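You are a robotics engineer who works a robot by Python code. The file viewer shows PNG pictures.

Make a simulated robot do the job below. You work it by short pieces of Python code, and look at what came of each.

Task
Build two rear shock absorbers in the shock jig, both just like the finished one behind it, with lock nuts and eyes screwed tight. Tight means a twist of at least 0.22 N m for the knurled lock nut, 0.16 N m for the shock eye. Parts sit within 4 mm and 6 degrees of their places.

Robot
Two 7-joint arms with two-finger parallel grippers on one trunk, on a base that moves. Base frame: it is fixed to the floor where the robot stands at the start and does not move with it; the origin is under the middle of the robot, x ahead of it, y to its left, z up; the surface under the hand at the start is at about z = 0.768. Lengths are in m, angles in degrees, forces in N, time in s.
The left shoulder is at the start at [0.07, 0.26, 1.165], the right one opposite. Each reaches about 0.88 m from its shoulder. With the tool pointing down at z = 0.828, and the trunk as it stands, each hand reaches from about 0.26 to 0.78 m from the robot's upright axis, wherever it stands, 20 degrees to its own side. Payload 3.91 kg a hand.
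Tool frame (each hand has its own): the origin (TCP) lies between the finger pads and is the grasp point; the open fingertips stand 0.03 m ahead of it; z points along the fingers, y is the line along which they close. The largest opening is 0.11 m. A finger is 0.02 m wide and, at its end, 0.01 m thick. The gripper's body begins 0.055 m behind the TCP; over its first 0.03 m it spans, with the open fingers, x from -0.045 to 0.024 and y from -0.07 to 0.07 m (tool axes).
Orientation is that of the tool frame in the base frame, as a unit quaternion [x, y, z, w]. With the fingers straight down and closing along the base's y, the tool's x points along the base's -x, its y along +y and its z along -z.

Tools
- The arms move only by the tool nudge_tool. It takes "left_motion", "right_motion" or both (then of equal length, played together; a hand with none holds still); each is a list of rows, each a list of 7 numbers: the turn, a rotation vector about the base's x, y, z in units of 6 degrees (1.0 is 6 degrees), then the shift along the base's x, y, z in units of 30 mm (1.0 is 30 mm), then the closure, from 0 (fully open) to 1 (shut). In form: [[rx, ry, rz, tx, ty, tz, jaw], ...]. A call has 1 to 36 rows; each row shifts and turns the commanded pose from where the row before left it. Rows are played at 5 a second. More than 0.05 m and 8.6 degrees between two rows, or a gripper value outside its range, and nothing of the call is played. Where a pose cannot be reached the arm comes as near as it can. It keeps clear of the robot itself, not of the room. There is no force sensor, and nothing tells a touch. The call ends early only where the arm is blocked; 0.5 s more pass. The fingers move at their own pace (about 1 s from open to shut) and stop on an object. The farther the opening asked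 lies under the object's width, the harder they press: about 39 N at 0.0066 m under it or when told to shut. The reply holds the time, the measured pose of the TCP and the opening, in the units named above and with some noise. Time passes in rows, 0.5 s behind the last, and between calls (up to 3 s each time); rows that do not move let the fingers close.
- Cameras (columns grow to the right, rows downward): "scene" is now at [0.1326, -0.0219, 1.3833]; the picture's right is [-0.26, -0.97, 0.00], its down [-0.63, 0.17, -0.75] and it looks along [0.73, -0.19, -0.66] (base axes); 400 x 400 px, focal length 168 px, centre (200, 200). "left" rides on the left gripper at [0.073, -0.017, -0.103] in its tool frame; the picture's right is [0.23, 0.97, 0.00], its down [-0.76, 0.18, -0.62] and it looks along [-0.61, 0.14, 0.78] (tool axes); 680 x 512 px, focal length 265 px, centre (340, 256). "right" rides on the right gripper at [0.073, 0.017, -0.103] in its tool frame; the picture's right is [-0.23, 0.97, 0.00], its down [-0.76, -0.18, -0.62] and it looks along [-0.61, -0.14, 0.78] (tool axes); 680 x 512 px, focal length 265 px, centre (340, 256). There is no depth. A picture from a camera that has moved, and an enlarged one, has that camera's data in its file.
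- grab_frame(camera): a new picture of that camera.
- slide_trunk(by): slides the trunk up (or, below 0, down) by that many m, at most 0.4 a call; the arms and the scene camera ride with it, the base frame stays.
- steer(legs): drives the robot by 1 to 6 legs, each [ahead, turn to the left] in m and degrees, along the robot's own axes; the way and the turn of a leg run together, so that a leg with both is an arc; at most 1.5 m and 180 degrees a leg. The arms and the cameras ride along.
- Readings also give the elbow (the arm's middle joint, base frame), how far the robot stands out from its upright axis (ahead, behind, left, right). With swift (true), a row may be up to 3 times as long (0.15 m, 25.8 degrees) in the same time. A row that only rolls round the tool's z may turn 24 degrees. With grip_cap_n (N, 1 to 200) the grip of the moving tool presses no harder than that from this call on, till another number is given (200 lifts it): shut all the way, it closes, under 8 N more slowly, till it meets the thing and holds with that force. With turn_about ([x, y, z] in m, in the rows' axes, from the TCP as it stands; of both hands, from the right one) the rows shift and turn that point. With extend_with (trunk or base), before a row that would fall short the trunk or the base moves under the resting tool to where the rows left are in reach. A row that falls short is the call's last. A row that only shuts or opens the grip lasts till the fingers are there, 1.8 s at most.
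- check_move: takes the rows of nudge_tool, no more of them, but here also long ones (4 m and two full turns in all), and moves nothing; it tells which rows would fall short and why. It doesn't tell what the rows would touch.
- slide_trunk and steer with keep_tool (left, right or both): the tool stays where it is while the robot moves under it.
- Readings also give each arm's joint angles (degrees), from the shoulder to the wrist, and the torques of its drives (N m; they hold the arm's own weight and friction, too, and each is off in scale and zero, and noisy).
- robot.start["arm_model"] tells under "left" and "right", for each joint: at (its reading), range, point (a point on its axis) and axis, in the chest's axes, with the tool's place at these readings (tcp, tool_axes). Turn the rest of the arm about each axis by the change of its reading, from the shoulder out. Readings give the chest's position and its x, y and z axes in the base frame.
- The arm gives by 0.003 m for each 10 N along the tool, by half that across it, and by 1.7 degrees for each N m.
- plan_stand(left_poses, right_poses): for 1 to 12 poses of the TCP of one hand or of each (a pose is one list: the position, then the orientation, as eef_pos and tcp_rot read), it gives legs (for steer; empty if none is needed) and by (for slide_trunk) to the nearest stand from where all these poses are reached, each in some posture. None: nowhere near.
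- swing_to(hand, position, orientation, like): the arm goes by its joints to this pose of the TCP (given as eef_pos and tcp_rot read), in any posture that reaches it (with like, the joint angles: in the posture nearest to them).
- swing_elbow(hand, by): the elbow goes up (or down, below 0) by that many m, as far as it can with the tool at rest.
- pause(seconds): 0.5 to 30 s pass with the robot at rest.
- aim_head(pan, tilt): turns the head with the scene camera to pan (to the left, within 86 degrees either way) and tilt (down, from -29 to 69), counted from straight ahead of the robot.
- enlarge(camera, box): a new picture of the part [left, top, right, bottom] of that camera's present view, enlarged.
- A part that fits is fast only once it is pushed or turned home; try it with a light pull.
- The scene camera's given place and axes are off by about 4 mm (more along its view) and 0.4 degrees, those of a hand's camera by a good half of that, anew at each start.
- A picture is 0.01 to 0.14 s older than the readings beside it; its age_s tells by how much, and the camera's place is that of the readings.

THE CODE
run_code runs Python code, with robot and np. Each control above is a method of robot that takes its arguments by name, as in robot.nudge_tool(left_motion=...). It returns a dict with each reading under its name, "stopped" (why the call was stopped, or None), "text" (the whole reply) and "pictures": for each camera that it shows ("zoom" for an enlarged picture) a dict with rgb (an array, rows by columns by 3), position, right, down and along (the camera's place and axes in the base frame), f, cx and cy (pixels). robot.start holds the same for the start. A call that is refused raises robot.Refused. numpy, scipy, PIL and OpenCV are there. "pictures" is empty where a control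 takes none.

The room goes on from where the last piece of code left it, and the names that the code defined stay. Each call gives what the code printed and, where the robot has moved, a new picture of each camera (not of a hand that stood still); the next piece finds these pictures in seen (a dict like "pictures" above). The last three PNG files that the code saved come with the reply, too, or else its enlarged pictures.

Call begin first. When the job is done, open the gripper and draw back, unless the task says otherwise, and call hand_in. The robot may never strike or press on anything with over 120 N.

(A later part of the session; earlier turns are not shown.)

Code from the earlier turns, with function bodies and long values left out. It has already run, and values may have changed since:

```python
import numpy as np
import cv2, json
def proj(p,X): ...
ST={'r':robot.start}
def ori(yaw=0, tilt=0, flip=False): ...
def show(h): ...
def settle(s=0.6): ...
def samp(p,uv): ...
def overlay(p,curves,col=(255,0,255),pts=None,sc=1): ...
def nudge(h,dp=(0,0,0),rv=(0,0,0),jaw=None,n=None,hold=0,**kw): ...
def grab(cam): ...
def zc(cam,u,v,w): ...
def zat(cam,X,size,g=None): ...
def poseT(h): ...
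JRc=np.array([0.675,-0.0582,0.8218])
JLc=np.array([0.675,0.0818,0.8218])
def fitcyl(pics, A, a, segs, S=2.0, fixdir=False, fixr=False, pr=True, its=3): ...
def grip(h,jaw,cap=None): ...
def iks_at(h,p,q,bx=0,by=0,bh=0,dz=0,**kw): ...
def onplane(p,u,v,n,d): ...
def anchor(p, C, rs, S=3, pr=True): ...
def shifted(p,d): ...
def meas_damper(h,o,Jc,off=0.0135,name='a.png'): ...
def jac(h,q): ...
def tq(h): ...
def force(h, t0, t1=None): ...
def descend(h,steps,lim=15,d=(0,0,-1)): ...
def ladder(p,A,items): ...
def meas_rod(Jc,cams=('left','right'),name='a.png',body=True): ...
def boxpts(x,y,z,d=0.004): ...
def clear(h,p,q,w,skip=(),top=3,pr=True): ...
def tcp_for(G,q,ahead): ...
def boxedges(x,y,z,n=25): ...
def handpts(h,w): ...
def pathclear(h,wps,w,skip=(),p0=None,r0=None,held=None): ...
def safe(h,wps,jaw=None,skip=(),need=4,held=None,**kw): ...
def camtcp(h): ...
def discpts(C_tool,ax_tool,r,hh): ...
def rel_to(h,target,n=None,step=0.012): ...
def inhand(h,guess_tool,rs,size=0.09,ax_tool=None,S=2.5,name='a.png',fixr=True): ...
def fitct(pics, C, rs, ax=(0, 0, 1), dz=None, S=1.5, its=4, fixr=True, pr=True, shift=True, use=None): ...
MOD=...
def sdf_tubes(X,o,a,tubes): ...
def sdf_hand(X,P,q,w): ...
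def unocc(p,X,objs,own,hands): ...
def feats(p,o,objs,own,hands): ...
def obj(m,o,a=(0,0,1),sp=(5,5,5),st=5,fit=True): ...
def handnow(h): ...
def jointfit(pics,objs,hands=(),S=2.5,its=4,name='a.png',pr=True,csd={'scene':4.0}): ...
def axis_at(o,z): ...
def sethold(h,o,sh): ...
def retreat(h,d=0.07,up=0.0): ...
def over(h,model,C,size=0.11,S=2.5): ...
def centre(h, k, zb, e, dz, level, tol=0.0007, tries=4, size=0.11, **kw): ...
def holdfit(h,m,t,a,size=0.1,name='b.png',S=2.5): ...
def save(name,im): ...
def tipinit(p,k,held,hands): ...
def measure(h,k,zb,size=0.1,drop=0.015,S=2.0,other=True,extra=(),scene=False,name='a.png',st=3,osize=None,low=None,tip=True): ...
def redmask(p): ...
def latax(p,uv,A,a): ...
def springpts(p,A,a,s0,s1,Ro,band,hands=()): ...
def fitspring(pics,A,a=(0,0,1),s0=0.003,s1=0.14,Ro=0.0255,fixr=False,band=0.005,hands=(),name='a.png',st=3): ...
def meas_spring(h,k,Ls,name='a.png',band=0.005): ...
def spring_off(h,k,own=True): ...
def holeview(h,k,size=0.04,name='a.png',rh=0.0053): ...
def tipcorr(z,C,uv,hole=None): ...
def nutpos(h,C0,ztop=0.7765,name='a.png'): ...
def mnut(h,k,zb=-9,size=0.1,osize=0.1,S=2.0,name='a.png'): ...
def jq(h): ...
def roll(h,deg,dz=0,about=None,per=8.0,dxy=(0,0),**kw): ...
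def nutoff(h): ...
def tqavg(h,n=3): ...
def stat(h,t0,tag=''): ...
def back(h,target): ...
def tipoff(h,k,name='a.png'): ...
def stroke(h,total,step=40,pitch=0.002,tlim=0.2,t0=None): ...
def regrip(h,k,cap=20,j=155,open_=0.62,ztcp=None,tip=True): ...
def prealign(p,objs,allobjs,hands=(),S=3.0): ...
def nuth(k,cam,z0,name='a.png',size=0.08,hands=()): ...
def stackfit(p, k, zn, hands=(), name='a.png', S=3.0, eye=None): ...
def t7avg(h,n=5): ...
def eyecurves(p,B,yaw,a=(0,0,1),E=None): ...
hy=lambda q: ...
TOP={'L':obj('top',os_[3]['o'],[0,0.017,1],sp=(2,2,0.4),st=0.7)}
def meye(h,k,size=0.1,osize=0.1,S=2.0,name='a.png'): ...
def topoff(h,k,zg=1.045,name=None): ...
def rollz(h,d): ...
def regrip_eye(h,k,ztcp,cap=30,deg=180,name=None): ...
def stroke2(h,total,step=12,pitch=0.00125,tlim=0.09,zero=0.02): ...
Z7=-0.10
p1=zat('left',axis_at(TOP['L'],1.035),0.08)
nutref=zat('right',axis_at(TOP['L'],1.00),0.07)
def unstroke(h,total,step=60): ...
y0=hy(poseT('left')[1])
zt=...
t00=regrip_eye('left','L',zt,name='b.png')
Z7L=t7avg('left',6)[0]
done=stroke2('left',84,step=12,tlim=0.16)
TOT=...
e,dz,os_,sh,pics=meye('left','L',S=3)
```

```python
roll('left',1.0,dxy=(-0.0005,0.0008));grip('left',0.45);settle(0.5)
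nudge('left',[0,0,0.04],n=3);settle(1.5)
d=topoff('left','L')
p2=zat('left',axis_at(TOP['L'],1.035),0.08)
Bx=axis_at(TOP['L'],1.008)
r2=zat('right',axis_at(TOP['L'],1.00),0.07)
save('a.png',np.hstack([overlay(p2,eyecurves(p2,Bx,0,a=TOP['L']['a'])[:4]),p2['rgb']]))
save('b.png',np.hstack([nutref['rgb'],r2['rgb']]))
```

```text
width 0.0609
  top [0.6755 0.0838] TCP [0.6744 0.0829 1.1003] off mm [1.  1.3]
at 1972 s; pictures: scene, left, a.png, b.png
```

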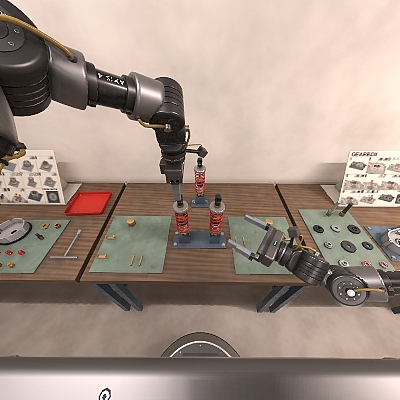

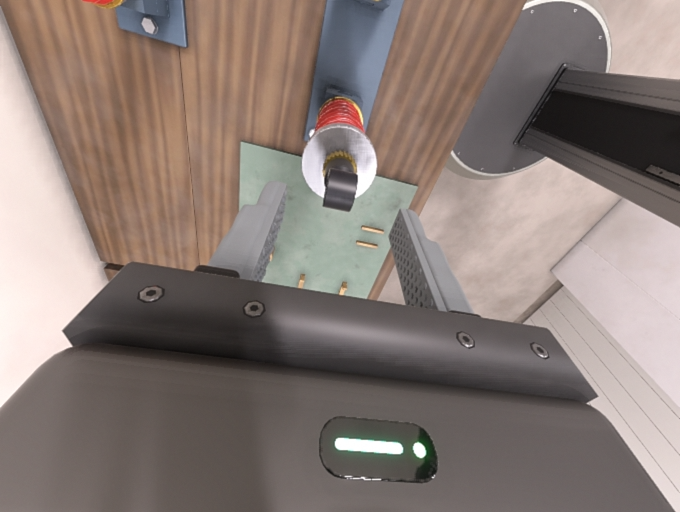

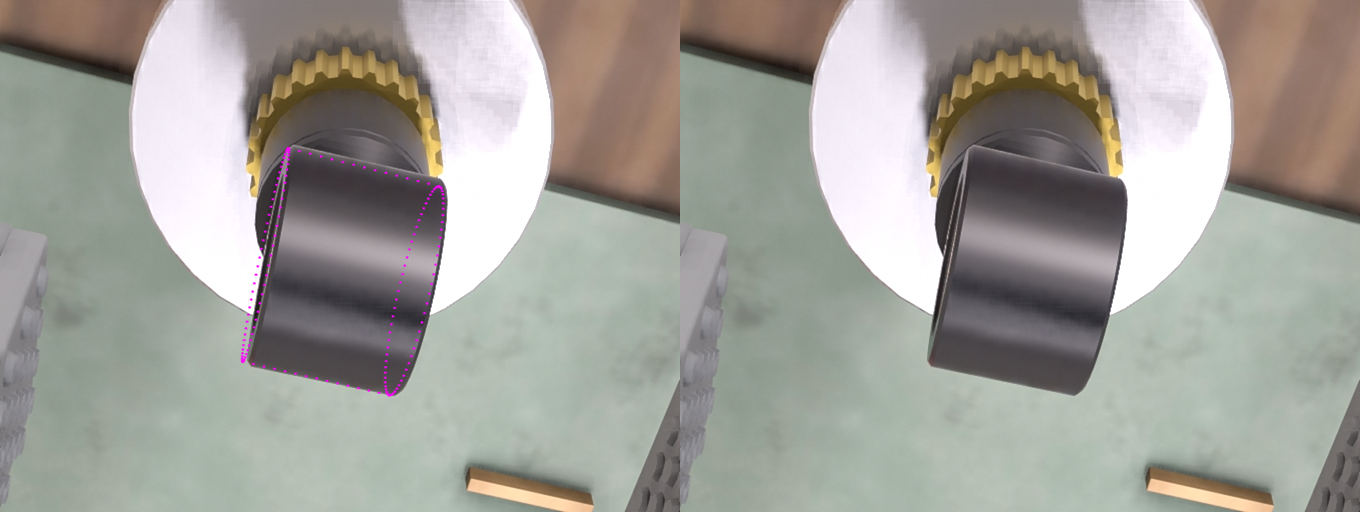

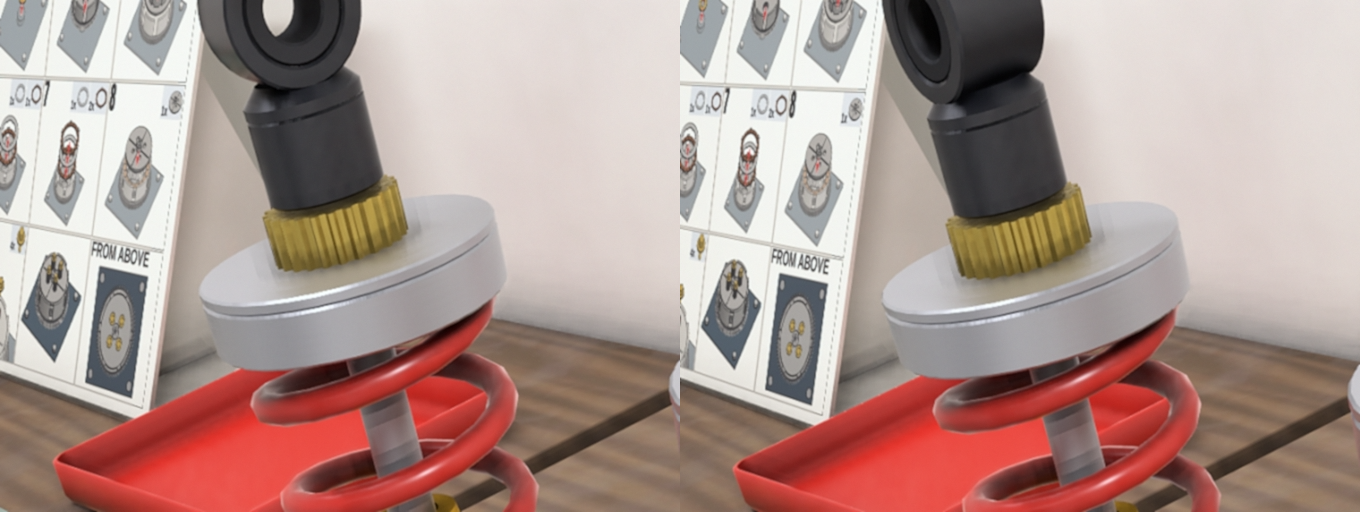

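```python
q=ori(-13,0,True)
safe('left',[([0.675,0.0825,1.10],q)]);settle()
d=topoff('left','L')
p3=zat('left',axis_at(TOP['L'],1.035),0.08)
save('a.png',np.hstack([cv2.resize(p[ 'rgb'][0:256,170:510],None,fx=2,fy=2) for p in (p1,p3)]))
safe('left',[([0.675,0.083,1.13],q),([0.60,0.19,1.13],ori(-30,25,True)),([0.53,0.20,1.02],ori(-50,70,True)),([0.52,0.19,0.92],ori(-40,92,True))],jaw=0.0)
safe('right',[([0.52,-0.17,0.98],ori(48,90,True)),([0.52,-0.165,0.92],ori(40,92,True))],jaw=0.0);settle()
```

```text
clear [(21.2, 'fing', 'damL'), (386.9, 'body', 'mat'), (424.7, 'cam', 'mat')]
  err mm [-1.1 -0.9 -0.5] deg [-0.06 -0.09  0.29]
left p [0.6739 0.0816 1.0995] z [ 0.002 -0.001 -1.   ] y [-0.22  -0.975  0.001] w 0.0609 q [116.7, 5.6, -114.9, 83.8, -70.9, 28.6, -25.8] t 1975.2
  top [0.6745 0.0826] TCP [0.6735 0.0827 1.0996] off mm [0.8 0.2]
  clear [(49.7, 'fing', 'damL'), (66.9, 'fing', 'damR'), (104.4, 'body', 'mat')]
  err mm [-0.6  0.7 -0.3] deg [ 0.1   0.13 -0.04]
left p [0.5194 0.1907 0.9197] z [ 0.765 -0.643  0.032] y [-0.643 -0.766  0.   ] w 0.11 q [40.0, 53.6, -117.5, 121.3, 62.4, 0.3, -145.8] t 1980.8
  clear [(93.7, 'fing', 'damR'), (104.4, 'body', 'mat'), (279.6, 'cam', 'mat')]
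  err mm [ 1.6 -1.  -0.5] deg [ 0.08 -0.19  0.24]
right p [ 0.5216 -0.166   0.9195] z [0.763 0.645 0.038] y [ 0.646 -0.763  0.001] w 0.1095 q [36.9, 51.3, -113.6, 121.4, 61.4, -1.2, -148.3] t 1982.3
at 1983 s; pictures: scene, right, left, a.png
```

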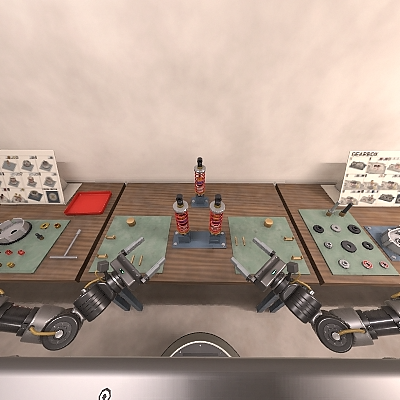

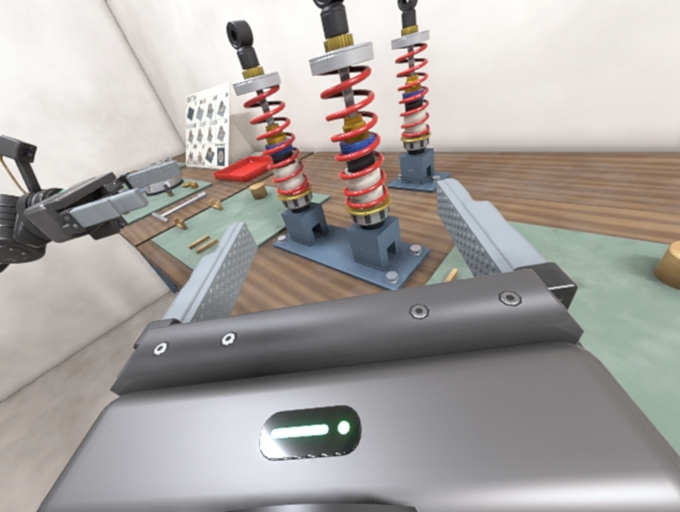

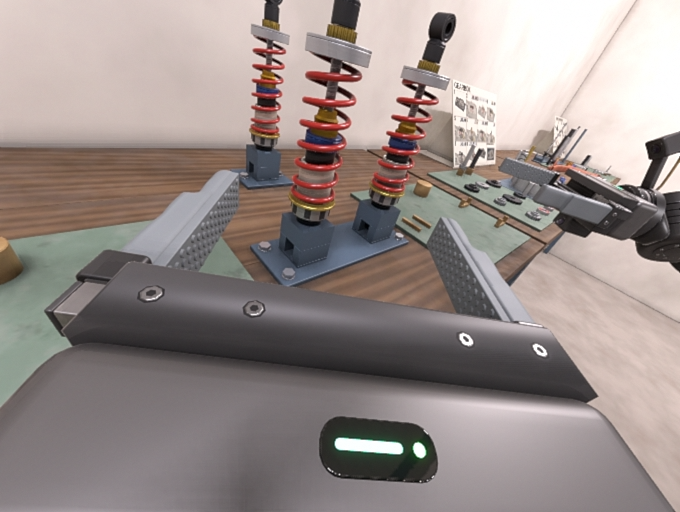

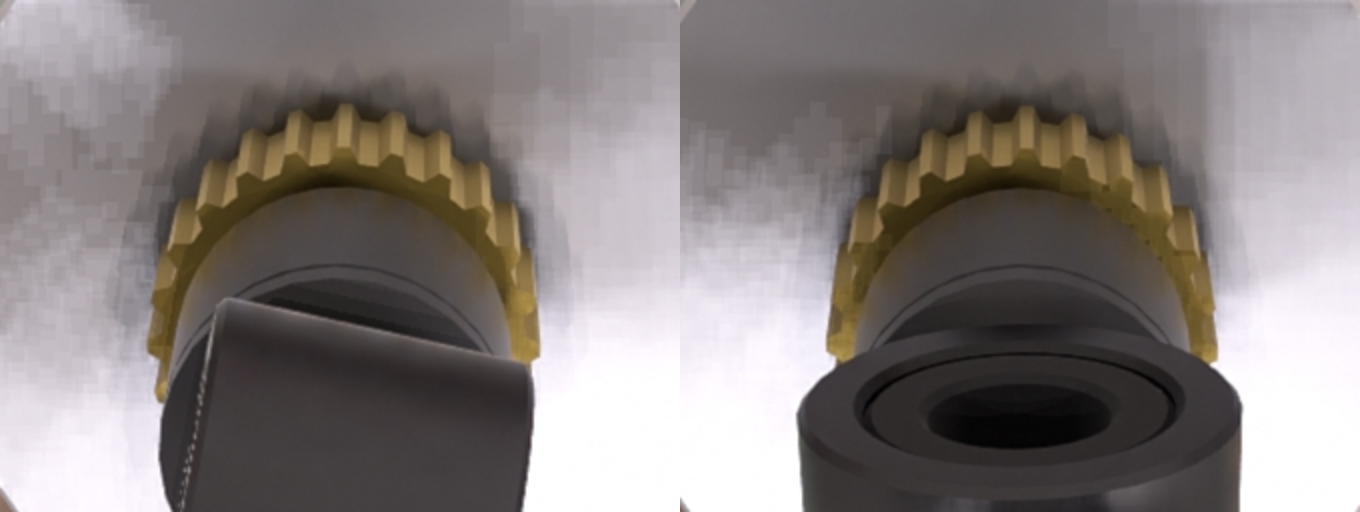

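```python
def strip(cam,xy,z0=0.78,z1=1.06,w=0.08,s=3.4):
    H=int((z1-z0)*1000*s);W=int(w*1000*s);out=np.zeros((H,W,3),np.uint8);g=grab(cam)
    d=np.array(xy)-g['position'][:2];d/=np.linalg.norm(d);r=np.array([d[1],-d[0],0])
    zz=z1-np.arange(H)/s/1000;xx=(np.arange(W)-W/2)/s/1000
    X=np.r_[xy,0][None,None]+zz[:,None,None]*np.array([0,0,1.])+xx[None,:,None]*r
    for za,zb in ((z0,0.875),(0.875,0.965),(0.965,z1)):
        p=zat(cam,[xy[0],xy[1],(za+zb)/2],0.17);m=(zz>=za)&(zz<=zb)
        uv=proj(p,X[m].reshape(-1,3)).reshape(m.sum(),W,2).astype(np.float32)
        out[m]=cv2.remap(p['rgb'],uv[...,0],uv[...,1],cv2.INTER_LINEAR)
    return out
S_=[strip('right',(0.6755,0.083)),strip('right',(0.9266,0.0107)),strip('left',(0.9266,0.0107)),strip('left',(0.675,-0.058))]
im=np.hstack(S_)
for z_ in np.arange(0.80,1.06,0.02):
    y=int((1.06-z_)*3400);im[y,::6]=(0,255,0)
save('a.png',im)
save('b.png',zat('scene',[0.72,0.012,0.94],0.40)['rgb'])
```

```text
at 1983 s; pictures: a.png, b.png
```

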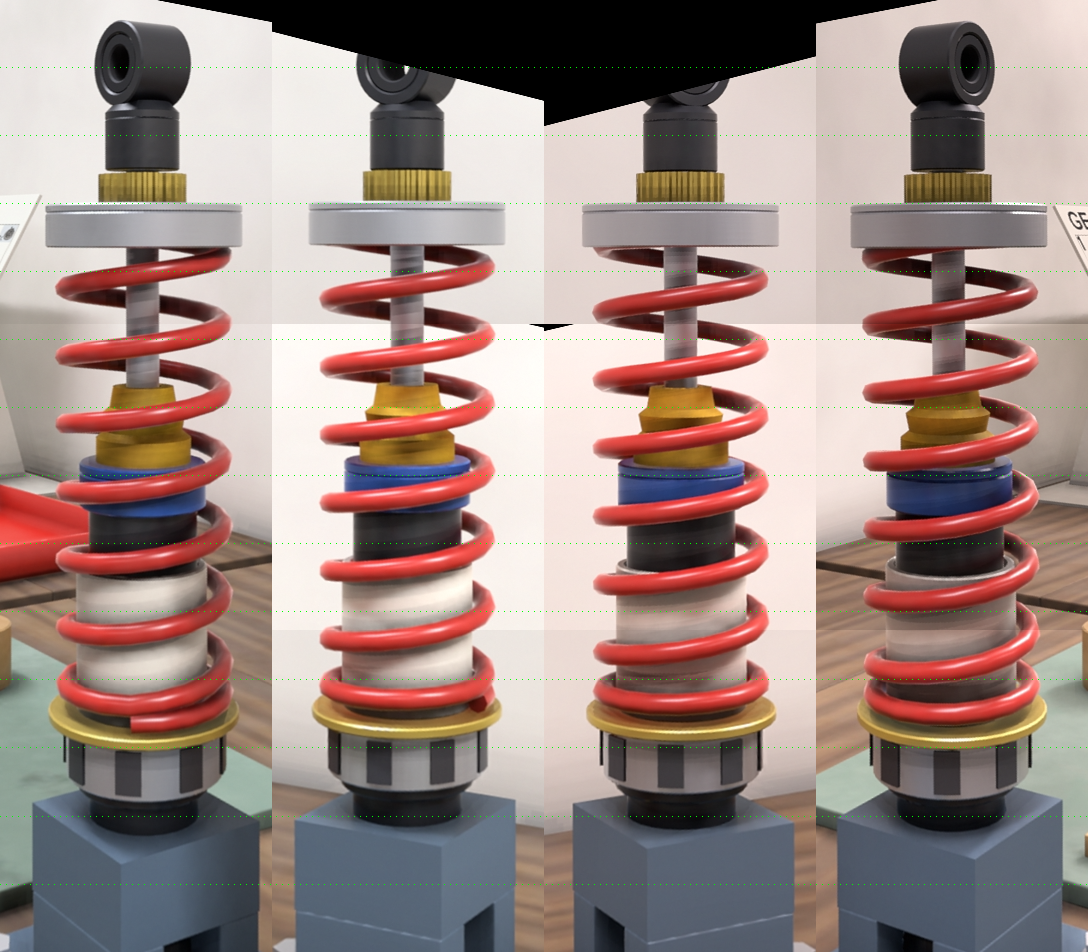

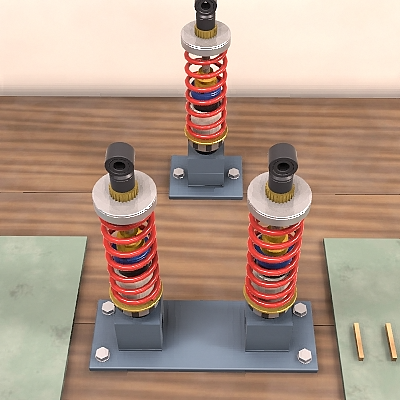

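```python
safe('right',[([0.52,-0.17,0.98],ori(48,90,True)),([0.55,-0.14,1.01],ori(55,90,True))],jaw=0.0)
q=ori(-82,0,True)
safe('left',[([0.53,0.20,1.02],ori(-50,70,True)),([0.60,0.19,1.13],ori(-50,25,True)),([0.675,0.0825,1.13],q),([0.675,0.0825,1.10],q)],jaw=0.55);settle()
d=topoff('left','L',zg=1.03,name='b.png')
P=poseT('left')[0];rv=np.degrees(np.cross(poseT('left')[1].apply([0,0,1.]),[0,0,-1.]))*0.8
nudge('left',[d[0],d[1],1.05-P[2]],rv,n=6);settle(0.5)
d=topoff('left','L',zg=1.005,name='b.png')
P=poseT('left')[0]
nudge('left',[0.8*d[0],0.8*d[1],1.0325-P[2]],n=4);settle(0.5)
d=topoff('left','L',zg=1.005,name='b.png');show('left')
save('a.png',zat('right',axis_at(TOP['L'],1.025),0.12)['rgb'])
```

```text
clear [(77.2, 'fing', 'damR'), (119.4, 'body', 'mat'), (280.0, 'cam', 'mat')]
  err mm [0.1 1.4 0.8] deg [-0.08  0.13 -0.29]
right p [ 0.5501 -0.1386  1.0108] z [ 0.578  0.816 -0.002] y [ 0.816 -0.578 -0.001] w 0.1095 q [57.9, 57.8, -113.4, 130.0, 38.5, -5.5, -134.4] t 1984.4
  clear [(17.9, 'fing', 'damL'), (124.9, 'body', 'mat'), (270.1, 'cam', 'mat')]
  err mm [1.8 0.7 0.3] deg [-0.37 -0.05 -0.33]
left p [0.6768 0.0832 1.1003] z [ 0.001 -0.006 -1.   ] y [-0.991 -0.134  0.   ] w 0.0499 q [123.6, 2.6, -128.2, 86.4, -55.1, 35.6, -89.0] t 1988.9
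  top [0.6765 0.0836] TCP [0.6769 0.0838 1.0999] off mm [-0.4  0.4]
  top [0.6752 0.0812] TCP [0.676  0.0828 1.0509] off mm [-0.8 -1.7]
  top [0.6742 0.0842] TCP [0.6747 0.0832 1.0314] off mm [-0.4  0.9]
left p [0.6751 0.0826 1.0311] z [ 0.001  0.004 -1.   ] y [-0.991 -0.135 -0.001] w 0.0499 q [115.3, 2.6, -127.6, 86.7, -55.1, 27.2, -88.5] t 1993.3
at 1993 s; pictures: scene, right, left, b.png, a.png
```

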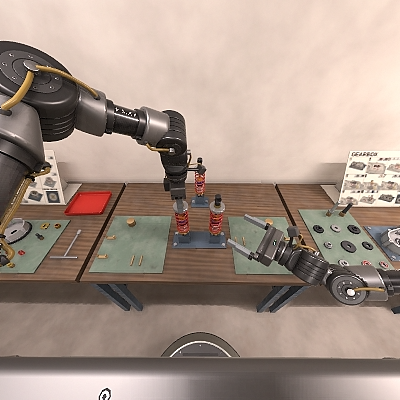

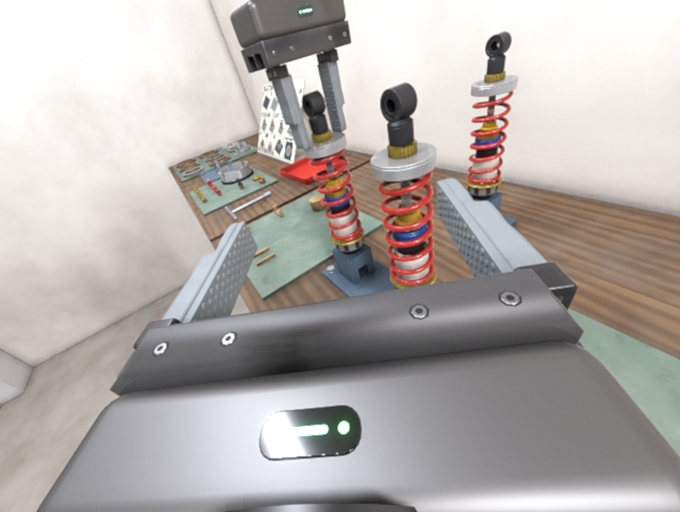

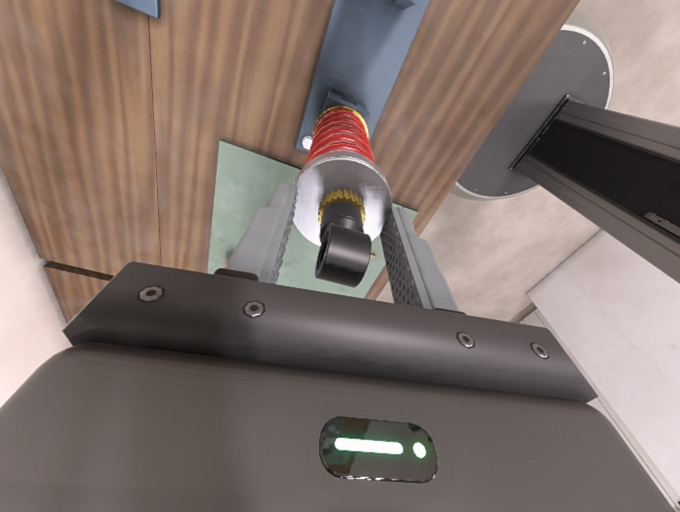

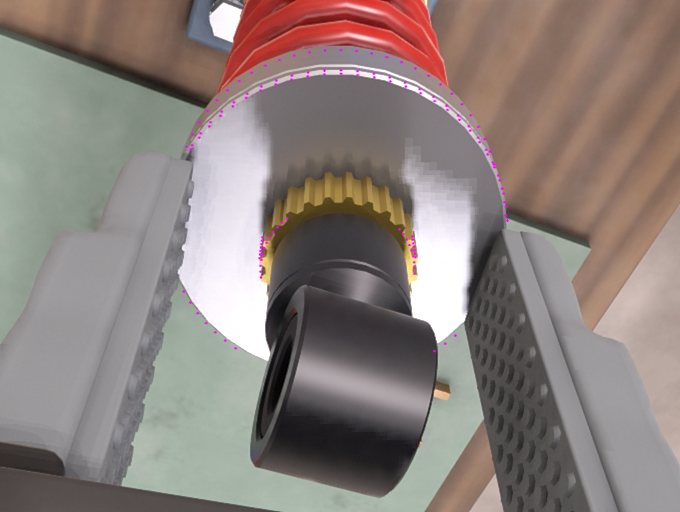

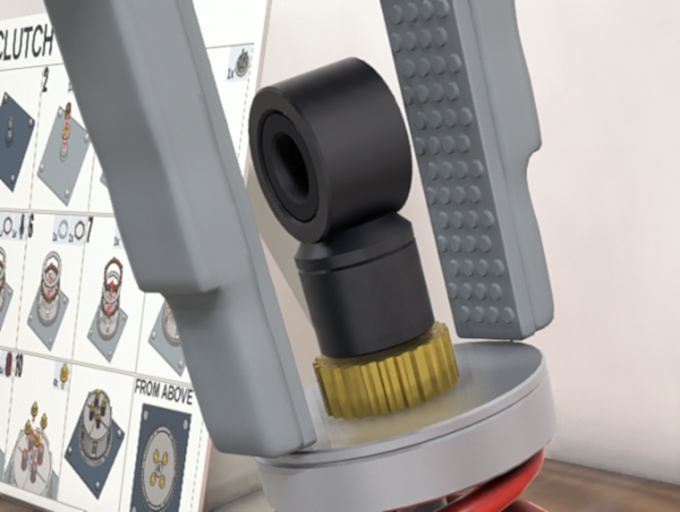

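```python
def phase(h):
    P,q=camtcp(h);C=P+q.apply([0,0,0.027]);p=zat(h,C,0.06)
    im=p['rgb'].astype(float);m=((im[...,0]>im[...,2]+35)&(im[...,1]>im[...,2]+20))
    # nut axis in the tool: from the gold outline
    best=None
    cam=q.inv().apply(p['position']-P);a0=np.arctan2(cam[1],cam[0]);th=a0+np.radians(np.arange(-45,45,0.25))
    X=P+q.apply(np.c_[0.0126*np.cos(th),0.0126*np.sin(th),np.full(len(th),0.028)])
    v=samp(p,proj(p,X)) if 'sm' in p else None
    uv=proj(p,X).astype(np.float32);g=cv2.remap(im.sum(2).astype(np.float32),uv[None,:,0],uv[None,:,1],cv2.INTER_LINEAR)[0]
    return g,p
def nuttest(h,zero,n=6,step=2.7,lim=0.34):
    sg=-1 if h=='left' else 1;g0,p0=phase(h);y0=hy(poseT(h)[1]);G=[p0];gp=g0;slip=0
    for i in range(n):
        roll(h,-step);t=sg*(tq(h)[6]-zero);g,p=phase(h);G.append(p)
        a=np.gradient(gp);b=np.gradient(g);ks=np.arange(-24,25);sc=[np.dot(a[40:-40],np.roll(b,-k)[40:-40]) for k in ks];slip+=ks[int(np.argmax(sc))]*0.25;gp=g
        turn=-((hy(poseT(h)[1])-y0+180)%360-180)
        print('hand %.1f teeth in hand %.1f torque %.2f w %.4f'%(turn,slip,t,ST['r'][h+'_grip_width']))
        if t>lim: break
    ims=[cv2.resize(p['rgb'][60:316,170:510],(340,256)) for p in G]
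    save('a.png',np.vstack([np.hstack(ims[i:i+4]+[np.zeros((256,340,3),np.uint8)]*(4-len(ims[i:i+4]))) for i in range(0,len(ims),4)]))
g=grab('right');u,v=proj(g,axis_at(TOP['L'],1.015));w0=zc('right',u,v,100)
grip('left',0.72);grip('left',1.0,cap=200);settle(0.5)
z0=t7avg('left',4)[0];print(z0)
nuttest('left',z0)
print(t7avg('left',3))
grip('left',0.55);settle(0.5)
w1=zc('right',u,v,100)
save('b.png',np.hstack([w0['rgb'],w1['rgb']]))
```

```text
width 0.0311
  width 0.0248
0.03
hand 2.2 teeth in hand -1.5 torque 0.08 w 0.0244
hand 5.0 teeth in hand -3.8 torque 0.13 w 0.0244
hand 7.4 teeth in hand -6.0 torque 0.17 w 0.0243
hand 10.2 teeth in hand -8.5 torque 0.14 w 0.0243
hand 12.5 teeth in hand -10.5 torque 0.38 w 0.0242
(np.float64(-0.22333333333333336), np.float64(0.06599663291074444))
  width 0.0493
at 2004 s; pictures: scene, left, a.png, b.png
```

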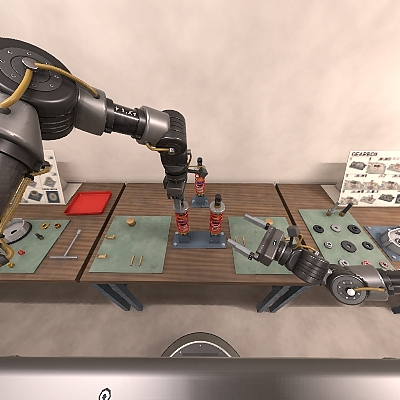

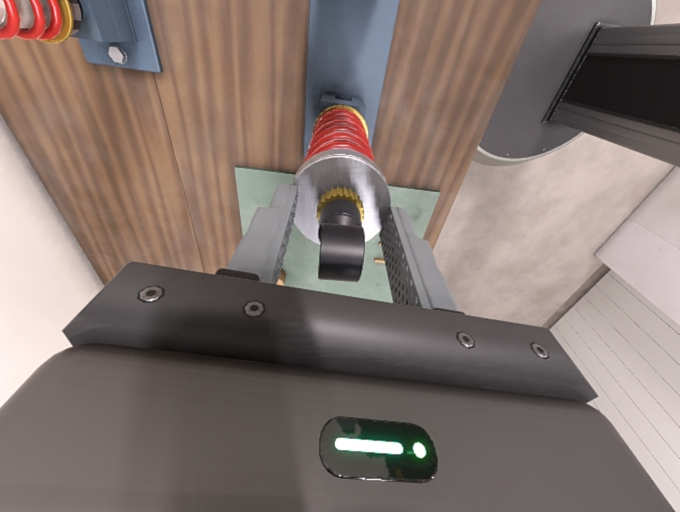

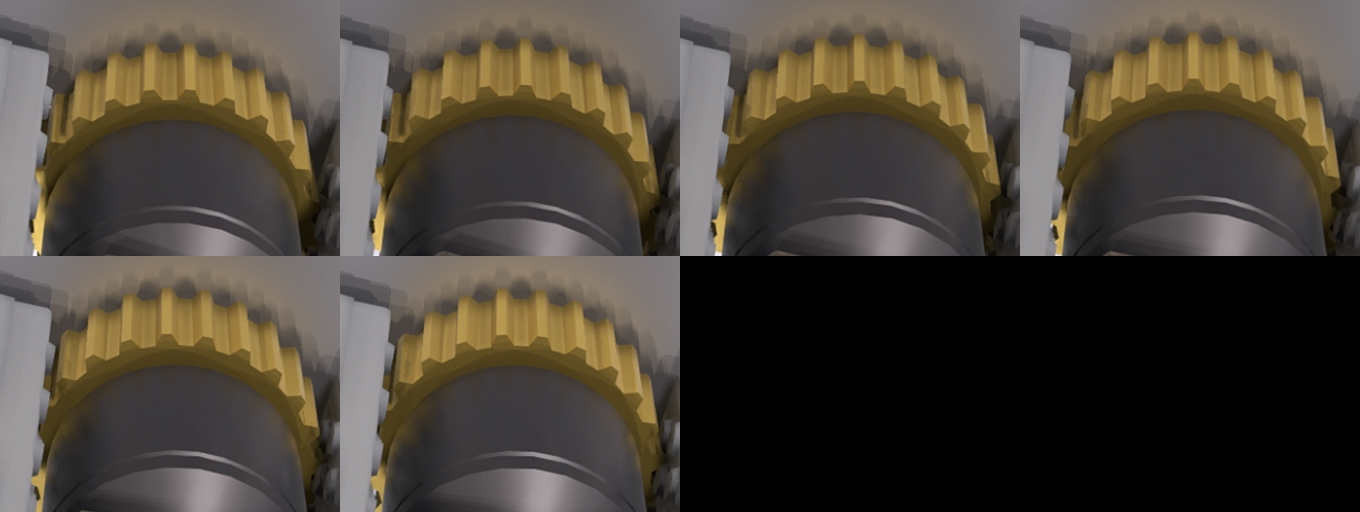

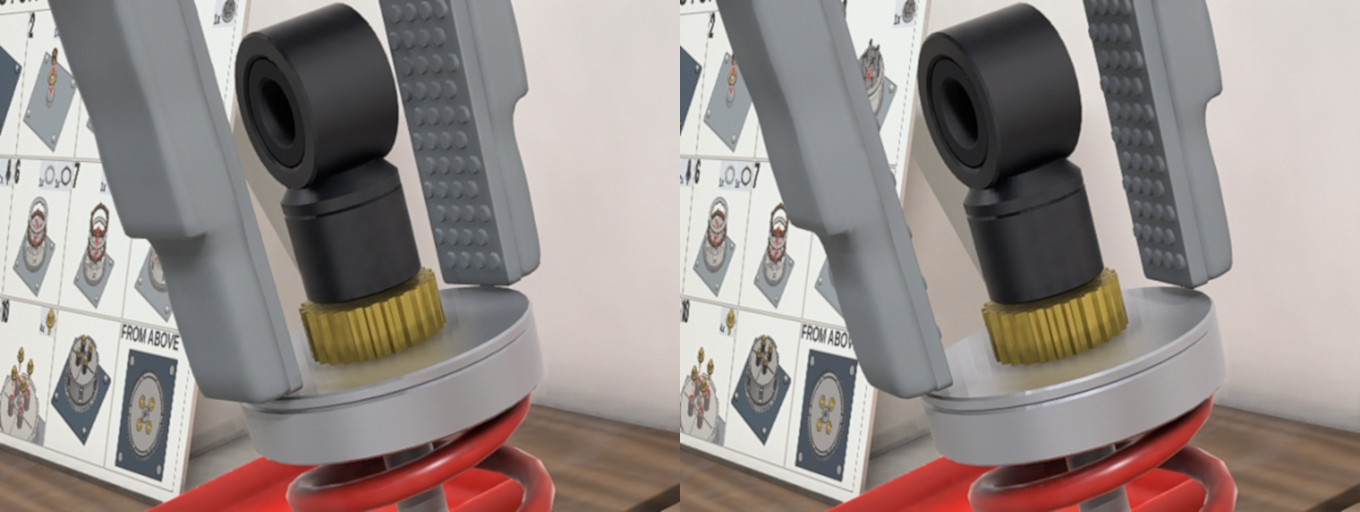

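```python
nudge('left',[0,0,0.07],n=6)
p0,_=poseT('left')
safe('left',[(p0+[0,0,0.03],None),([0.60,0.19,1.13],ori(-50,25,True)),([0.55,0.18,1.05],ori(-55,70,True)),([0.55,0.164,1.0],ori(-55,92,True))],jaw=0.3)
q=ori(98,0,True)
safe('right',[([0.55,-0.16,1.05],ori(55,70,True)),([0.60,-0.17,1.13],ori(60,25,True)),([0.675,-0.058,1.13],q),([0.675,-0.058,1.10],q)],jaw=0.55);settle()
d=topoff('right','R',zg=1.03,name='b.png')
P=poseT('right')[0];rv=np.degrees(np.cross(poseT('right')[1].apply([0,0,1.]),[0,0,-1.]))*0.8
nudge('right',[d[0],d[1],1.05-P[2]],rv,n=6);settle(0.5)
d=topoff('right','R',zg=1.005,name='b.png')
P=poseT('right')[0]
nudge('right',[0.8*d[0],0.8*d[1],1.0328-P[2]],n=4);settle(0.5)
d=topoff('right','R',zg=1.005,name='b.png');show('right')
save('a.png',zat('left',axis_at(TOP['R'],1.025),0.12)['rgb'])
```

```text
clear [(39.1, 'fing', 'damL'), (168.5, 'body', 'mat'), (188.8, 'body', 'damL')]
  err mm [-3.9  1.  -0.4] deg [-0.4  -0.19 -0.25]
left p [0.5461 0.165  0.9996] z [ 0.57  -0.821  0.042] y [-0.822 -0.57   0.001] w 0.0772 q [55.7, 59.7, -113.3, 126.4, 39.8, 2.3, -133.3] t 2010.9
  clear [(17.3, 'fing', 'damR'), (217.5, 'body', 'mat'), (326.2, 'cam', 'mat')]
  err mm [0.9 0.9 2.2] deg [-0.19  0.32  0.23]
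right p [ 0.6759 -0.0571  1.1022] z [-0.005 -0.003 -1.   ] y [ 0.99   0.143 -0.006] w 0.049 q [122.8, 0.4, -126.8, 84.2, -57.0, 36.4, -104.3] t 2015.6
  top [ 0.6764 -0.0579] TCP [ 0.6768 -0.0563  1.1023] off mm [ 0.1 -1.4]
  top [ 0.6749 -0.058 ] TCP [ 0.675  -0.0583  1.0485] off mm [-0.1  0.1]
  top [ 0.6741 -0.0594] TCP [ 0.6739 -0.0598  1.0325] off mm [0.1 0.4]
right p [ 0.6747 -0.0595  1.0324] z [ 0.003  0.003 -1.   ] y [0.99  0.141 0.003] w 0.049 q [116.2, 0.7, -129.1, 86.3, -52.4, 28.3, -101.6] t 2020.0
at 2020 s; pictures: scene, right, left, b.png, a.png
```

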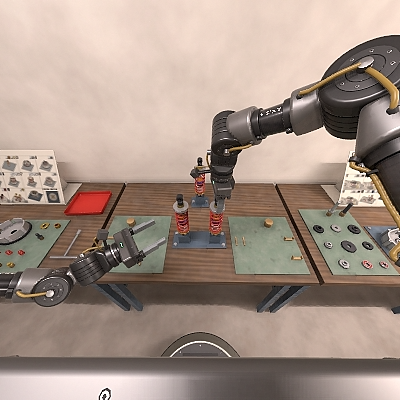

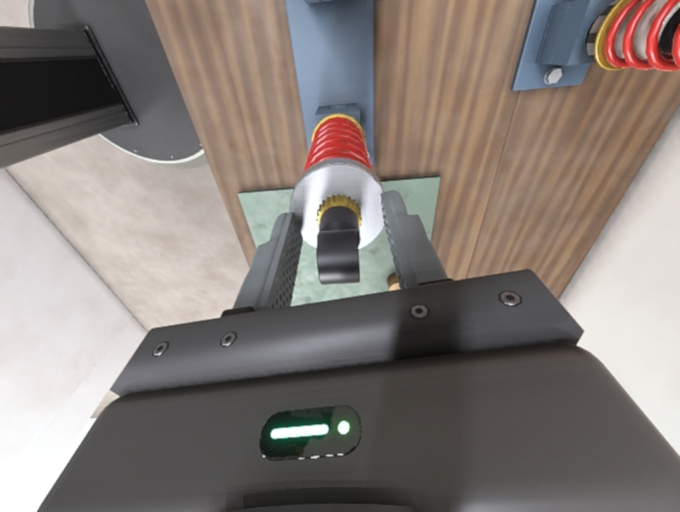

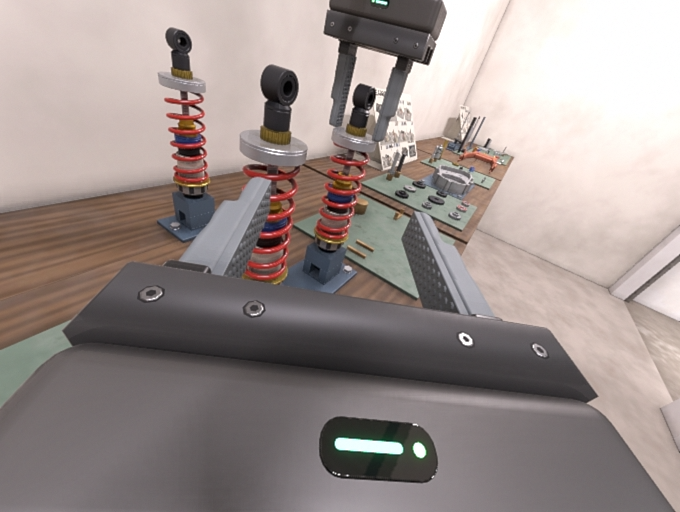

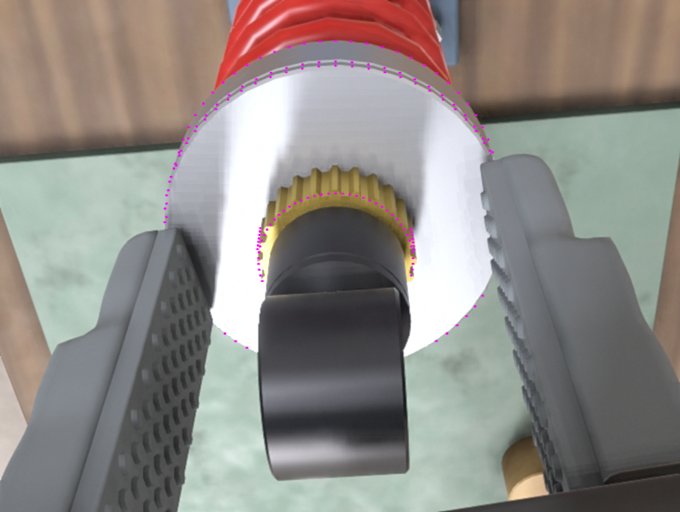

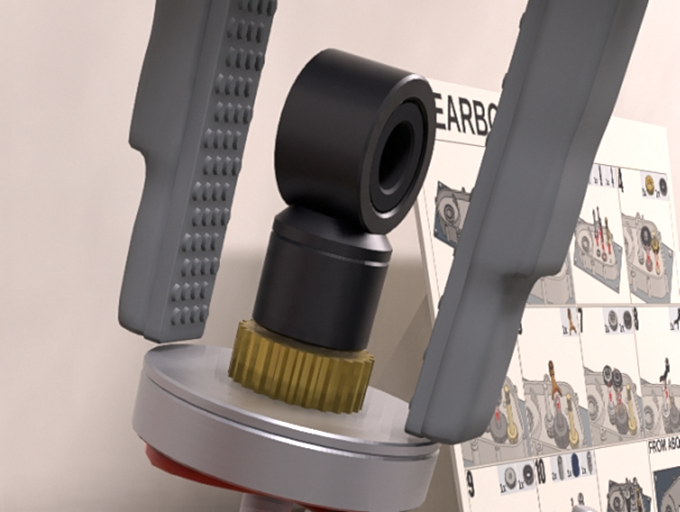

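```python
g=grab('left');u,v=proj(g,axis_at(TOP['R'],1.015));w0=zc('left',u,v,100)
grip('right',0.72);grip('right',1.0,cap=200);settle(0.5)
z0=t7avg('right',8)[0];print(z0)
nuttest('right',Z7,n=7,lim=0.40)
print(np.array(t7avg('right',3))-[Z7,0])
grip('right',0.55);settle(0.5)
w1=zc('left',u,v,100)
save('b.png',np.hstack([w0['rgb'],w1['rgb']]))
```

```text
width 0.0311
  width 0.0246
-0.10500000000000001
hand 1.8 teeth in hand -0.8 torque 0.47 w 0.0246
[0.2167 0.0519]
  width 0.0492
at 2031 s; pictures: scene, a.png, b.png
```

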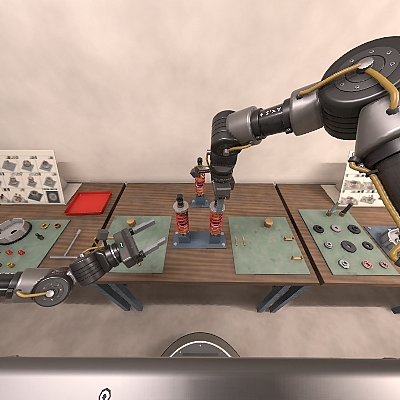

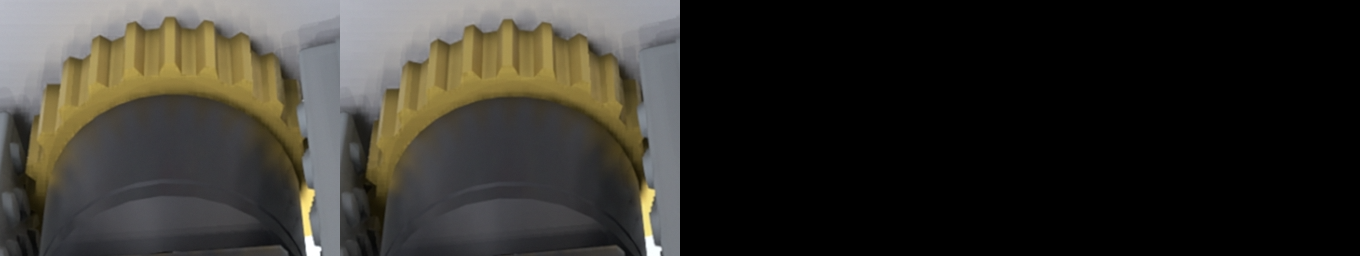

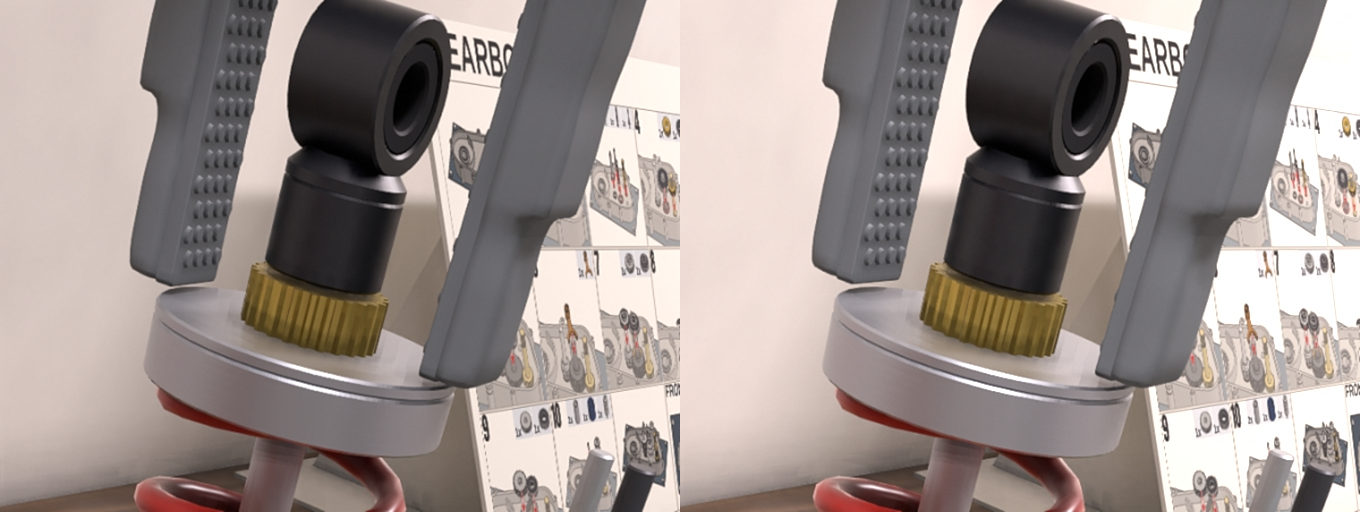

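```python
nudge('right',[0,0,0.07],n=6)
p0,_=poseT('right')
safe('right',[(p0+[0,0,0.03],None),([0.60,-0.17,1.13],ori(60,25,True)),([0.53,-0.19,1.05],ori(50,70,True)),([0.50,-0.20,0.99],ori(42,88,True))],jaw=0.0)
safe('left',[([0.50,0.224,0.99],ori(-42,88,True))],jaw=0.0)
settle(30)
MOD['ringz']={'tubes':[],'circ':[],'sil':[]}
ims=[]
for k,J in (('L',JLc),('R',JRc)):
    T0=obj('top',[J[0],J[1],1.008],sp=(4,4,1),st=1.0)
    pics=[zat(c,[J[0],J[1],1.01],0.12) for c in ('left','right')]
    MOD['top2']={'tubes':[(0,10.4,0,18),(0,12.3,-9,0),(0,29.0,-21,-9)],'circ':[(12.6,0),(29.1,-9.5),(29.1,-11.3),(29.1,-21)],'sil':[(10.5,2,14),(12.9,-8,-1),(29.1,-20,-12)]}
    T0['m']='top2'
    os_,sh=jointfit(pics,[T0],S=4,name=k+'.png')
    print(k,'top off the socket axis mm',((os_[0]['o'][:2]-np.array(J[:2]))*1000).round(1))
save('b.png',zat('scene',[0.72,0.012,0.95],0.42)['rgb'])
```

```text
clear [(50.4, 'fing', 'damR'), (181.6, 'body', 'mat'), (342.7, 'cam', 'mat')]
  err mm [ 1.7  0.2 -0.8] deg [ 0.06 -0.08  0.06]
right p [ 0.5017 -0.1998  0.9892] z [ 0.742  0.67  -0.033] y [ 0.67  -0.742  0.   ] w 0.1098 q [20.0, 66.1, -82.9, 137.3, 38.6, -6.7, -148.9] t 2037.1
  clear [(98.9, 'fing', 'damL'), (169.4, 'body', 'mat'), (285.2, 'cam', 'mat')]
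  err mm [ 0.8 -1.9 -0.1] deg [ 0.13  0.13 -0.03]
left p [0.5008 0.2221 0.9899] z [ 0.742 -0.669 -0.038] y [-0.67  -0.743 -0.   ] w 0.1098 q [44.4, 67.6, -114.4, 136.3, 50.5, -3.6, -146.3] t 2038.2
   top2 [0.6754 0.08   1.0084] tilt [ 0.3 -0. ]
   cam shifts {'left': [-0.0, -0.1, -0.1], 'right': [0.0, 0.2, -0.2]} rms 0.32 324
L top off the socket axis mm [ 0.4 -1.8]
   top2 [ 0.6759 -0.0583  1.0083] tilt [0.  0.5]
   cam shifts {'left': [-0.2, 0.4, -0.3], 'right': [0.1, -0.4, 0.1]} rms 0.31 317
R top off the socket axis mm [ 0.9 -0.1]
at 2068 s; pictures: scene, right, left, L.png, R.png, b.png
```

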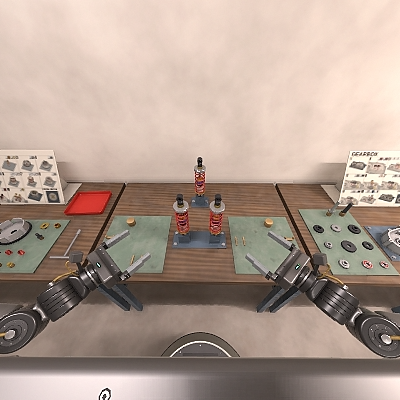

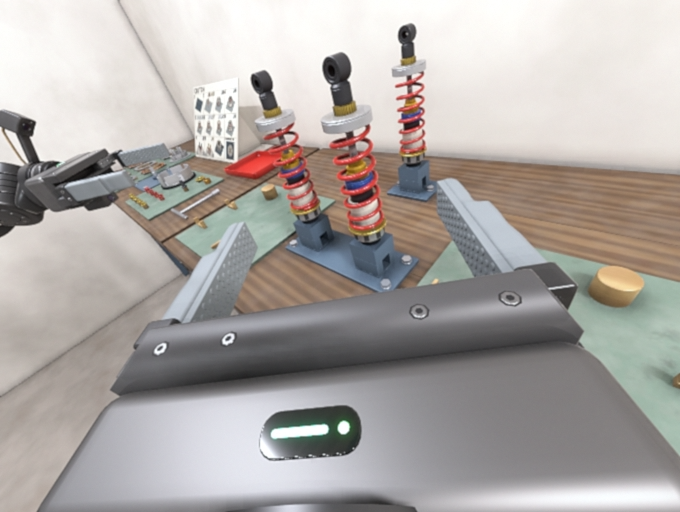

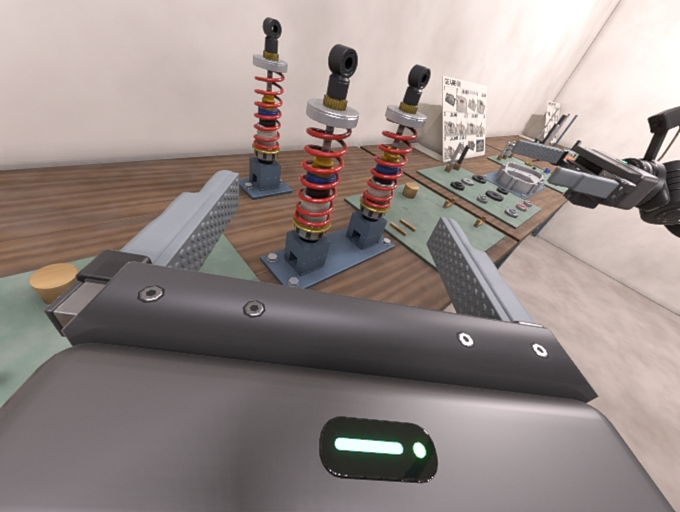

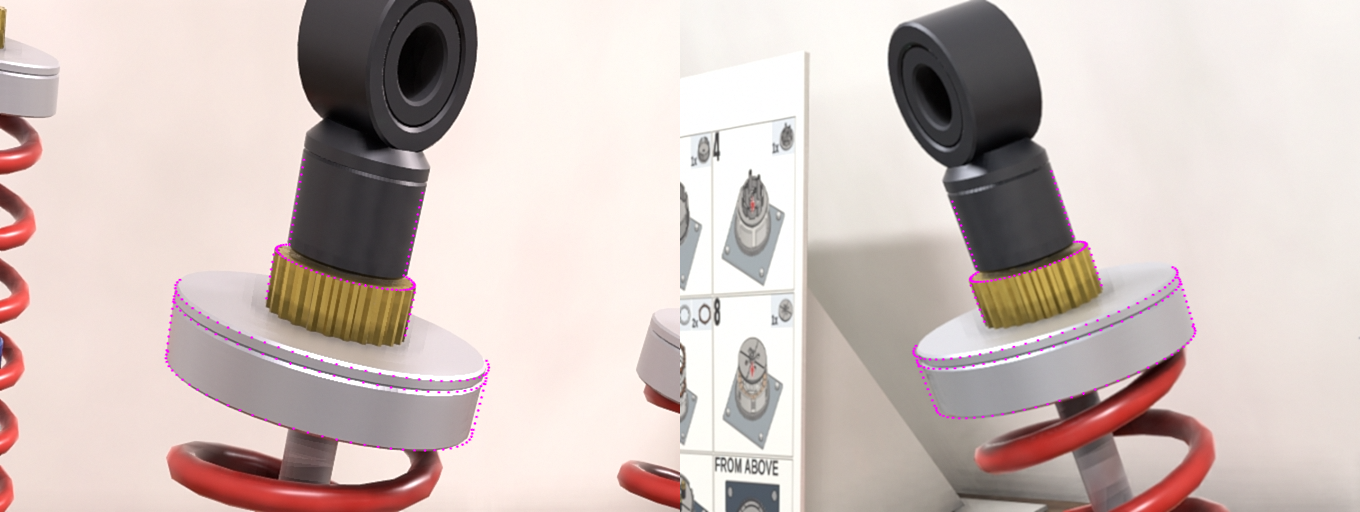

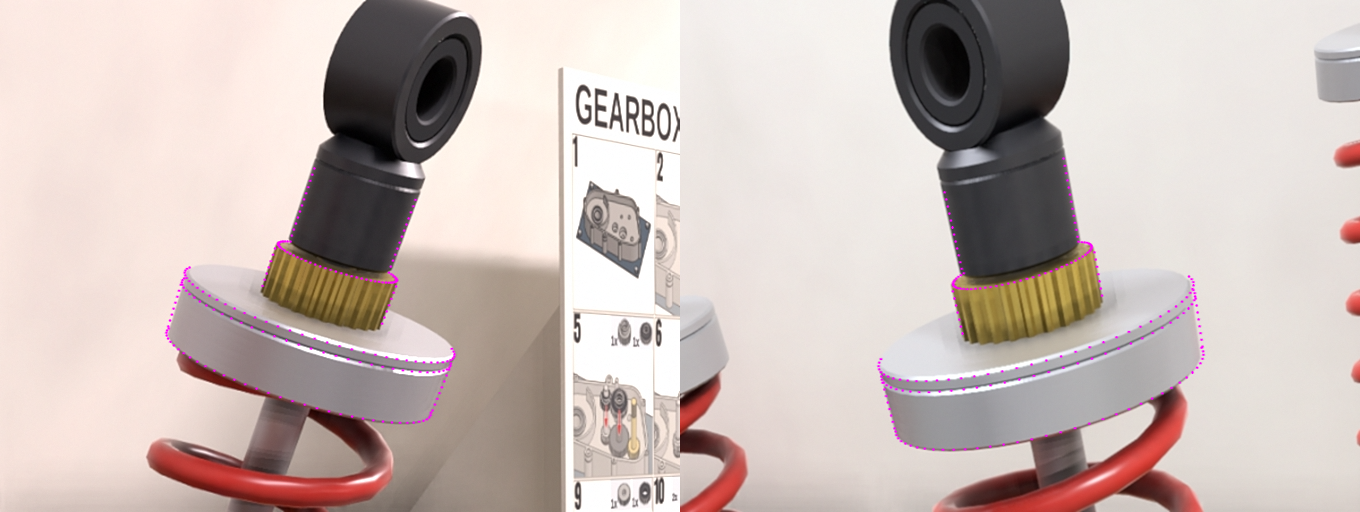

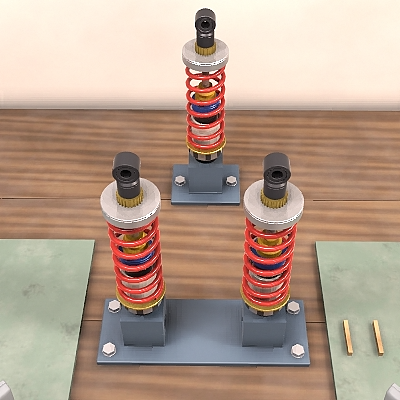

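```python
g=grab('right');u,v=proj(g,[0.675,0.012,0.95]);a1=zc('right',u,v,330)
settle(30)
a2=zc('right',u,v,330)
df=np.abs(a1['rgb'].astype(int)-a2['rgb'].astype(int)).sum(2).clip(0,255).astype(np.uint8)
save('a.png',np.hstack([a2['rgb'],np.dstack([df]*3)]))
safe('left',[([0.46,0.27,1.0],ori(-35,88,True))],jaw=0.0,quiet=True)
safe('right',[([0.46,-0.25,1.0],ori(35,88,True))],jaw=0.0,quiet=True)
settle(1)
s1=zc('scene',200,225,240)
save('b.png',cv2.resize(s1['rgb'],None,fx=2,fy=2))
show('left');show('right')
```

```text
clear [(191.3, 'body', 'mat')]
  clear [(191.1, 'body', 'mat')]
left p [0.4614 0.2703 1.0011] z [ 0.82  -0.572 -0.04 ] y [-0.572 -0.82   0.001] w 0.1098 q [37.7, 74.7, -118.6, 142.6, 59.6, 1.6, -153.3] t 2101.4
right p [ 0.4597 -0.2502  0.9997] z [ 0.819  0.572 -0.039] y [ 0.573 -0.82   0.003] w 0.1098 q [8.9, 73.4, -84.4, 143.7, 50.6, -1.6, -156.2] t 2101.4
at 2101 s; pictures: scene, right, left, a.png, b.png
```

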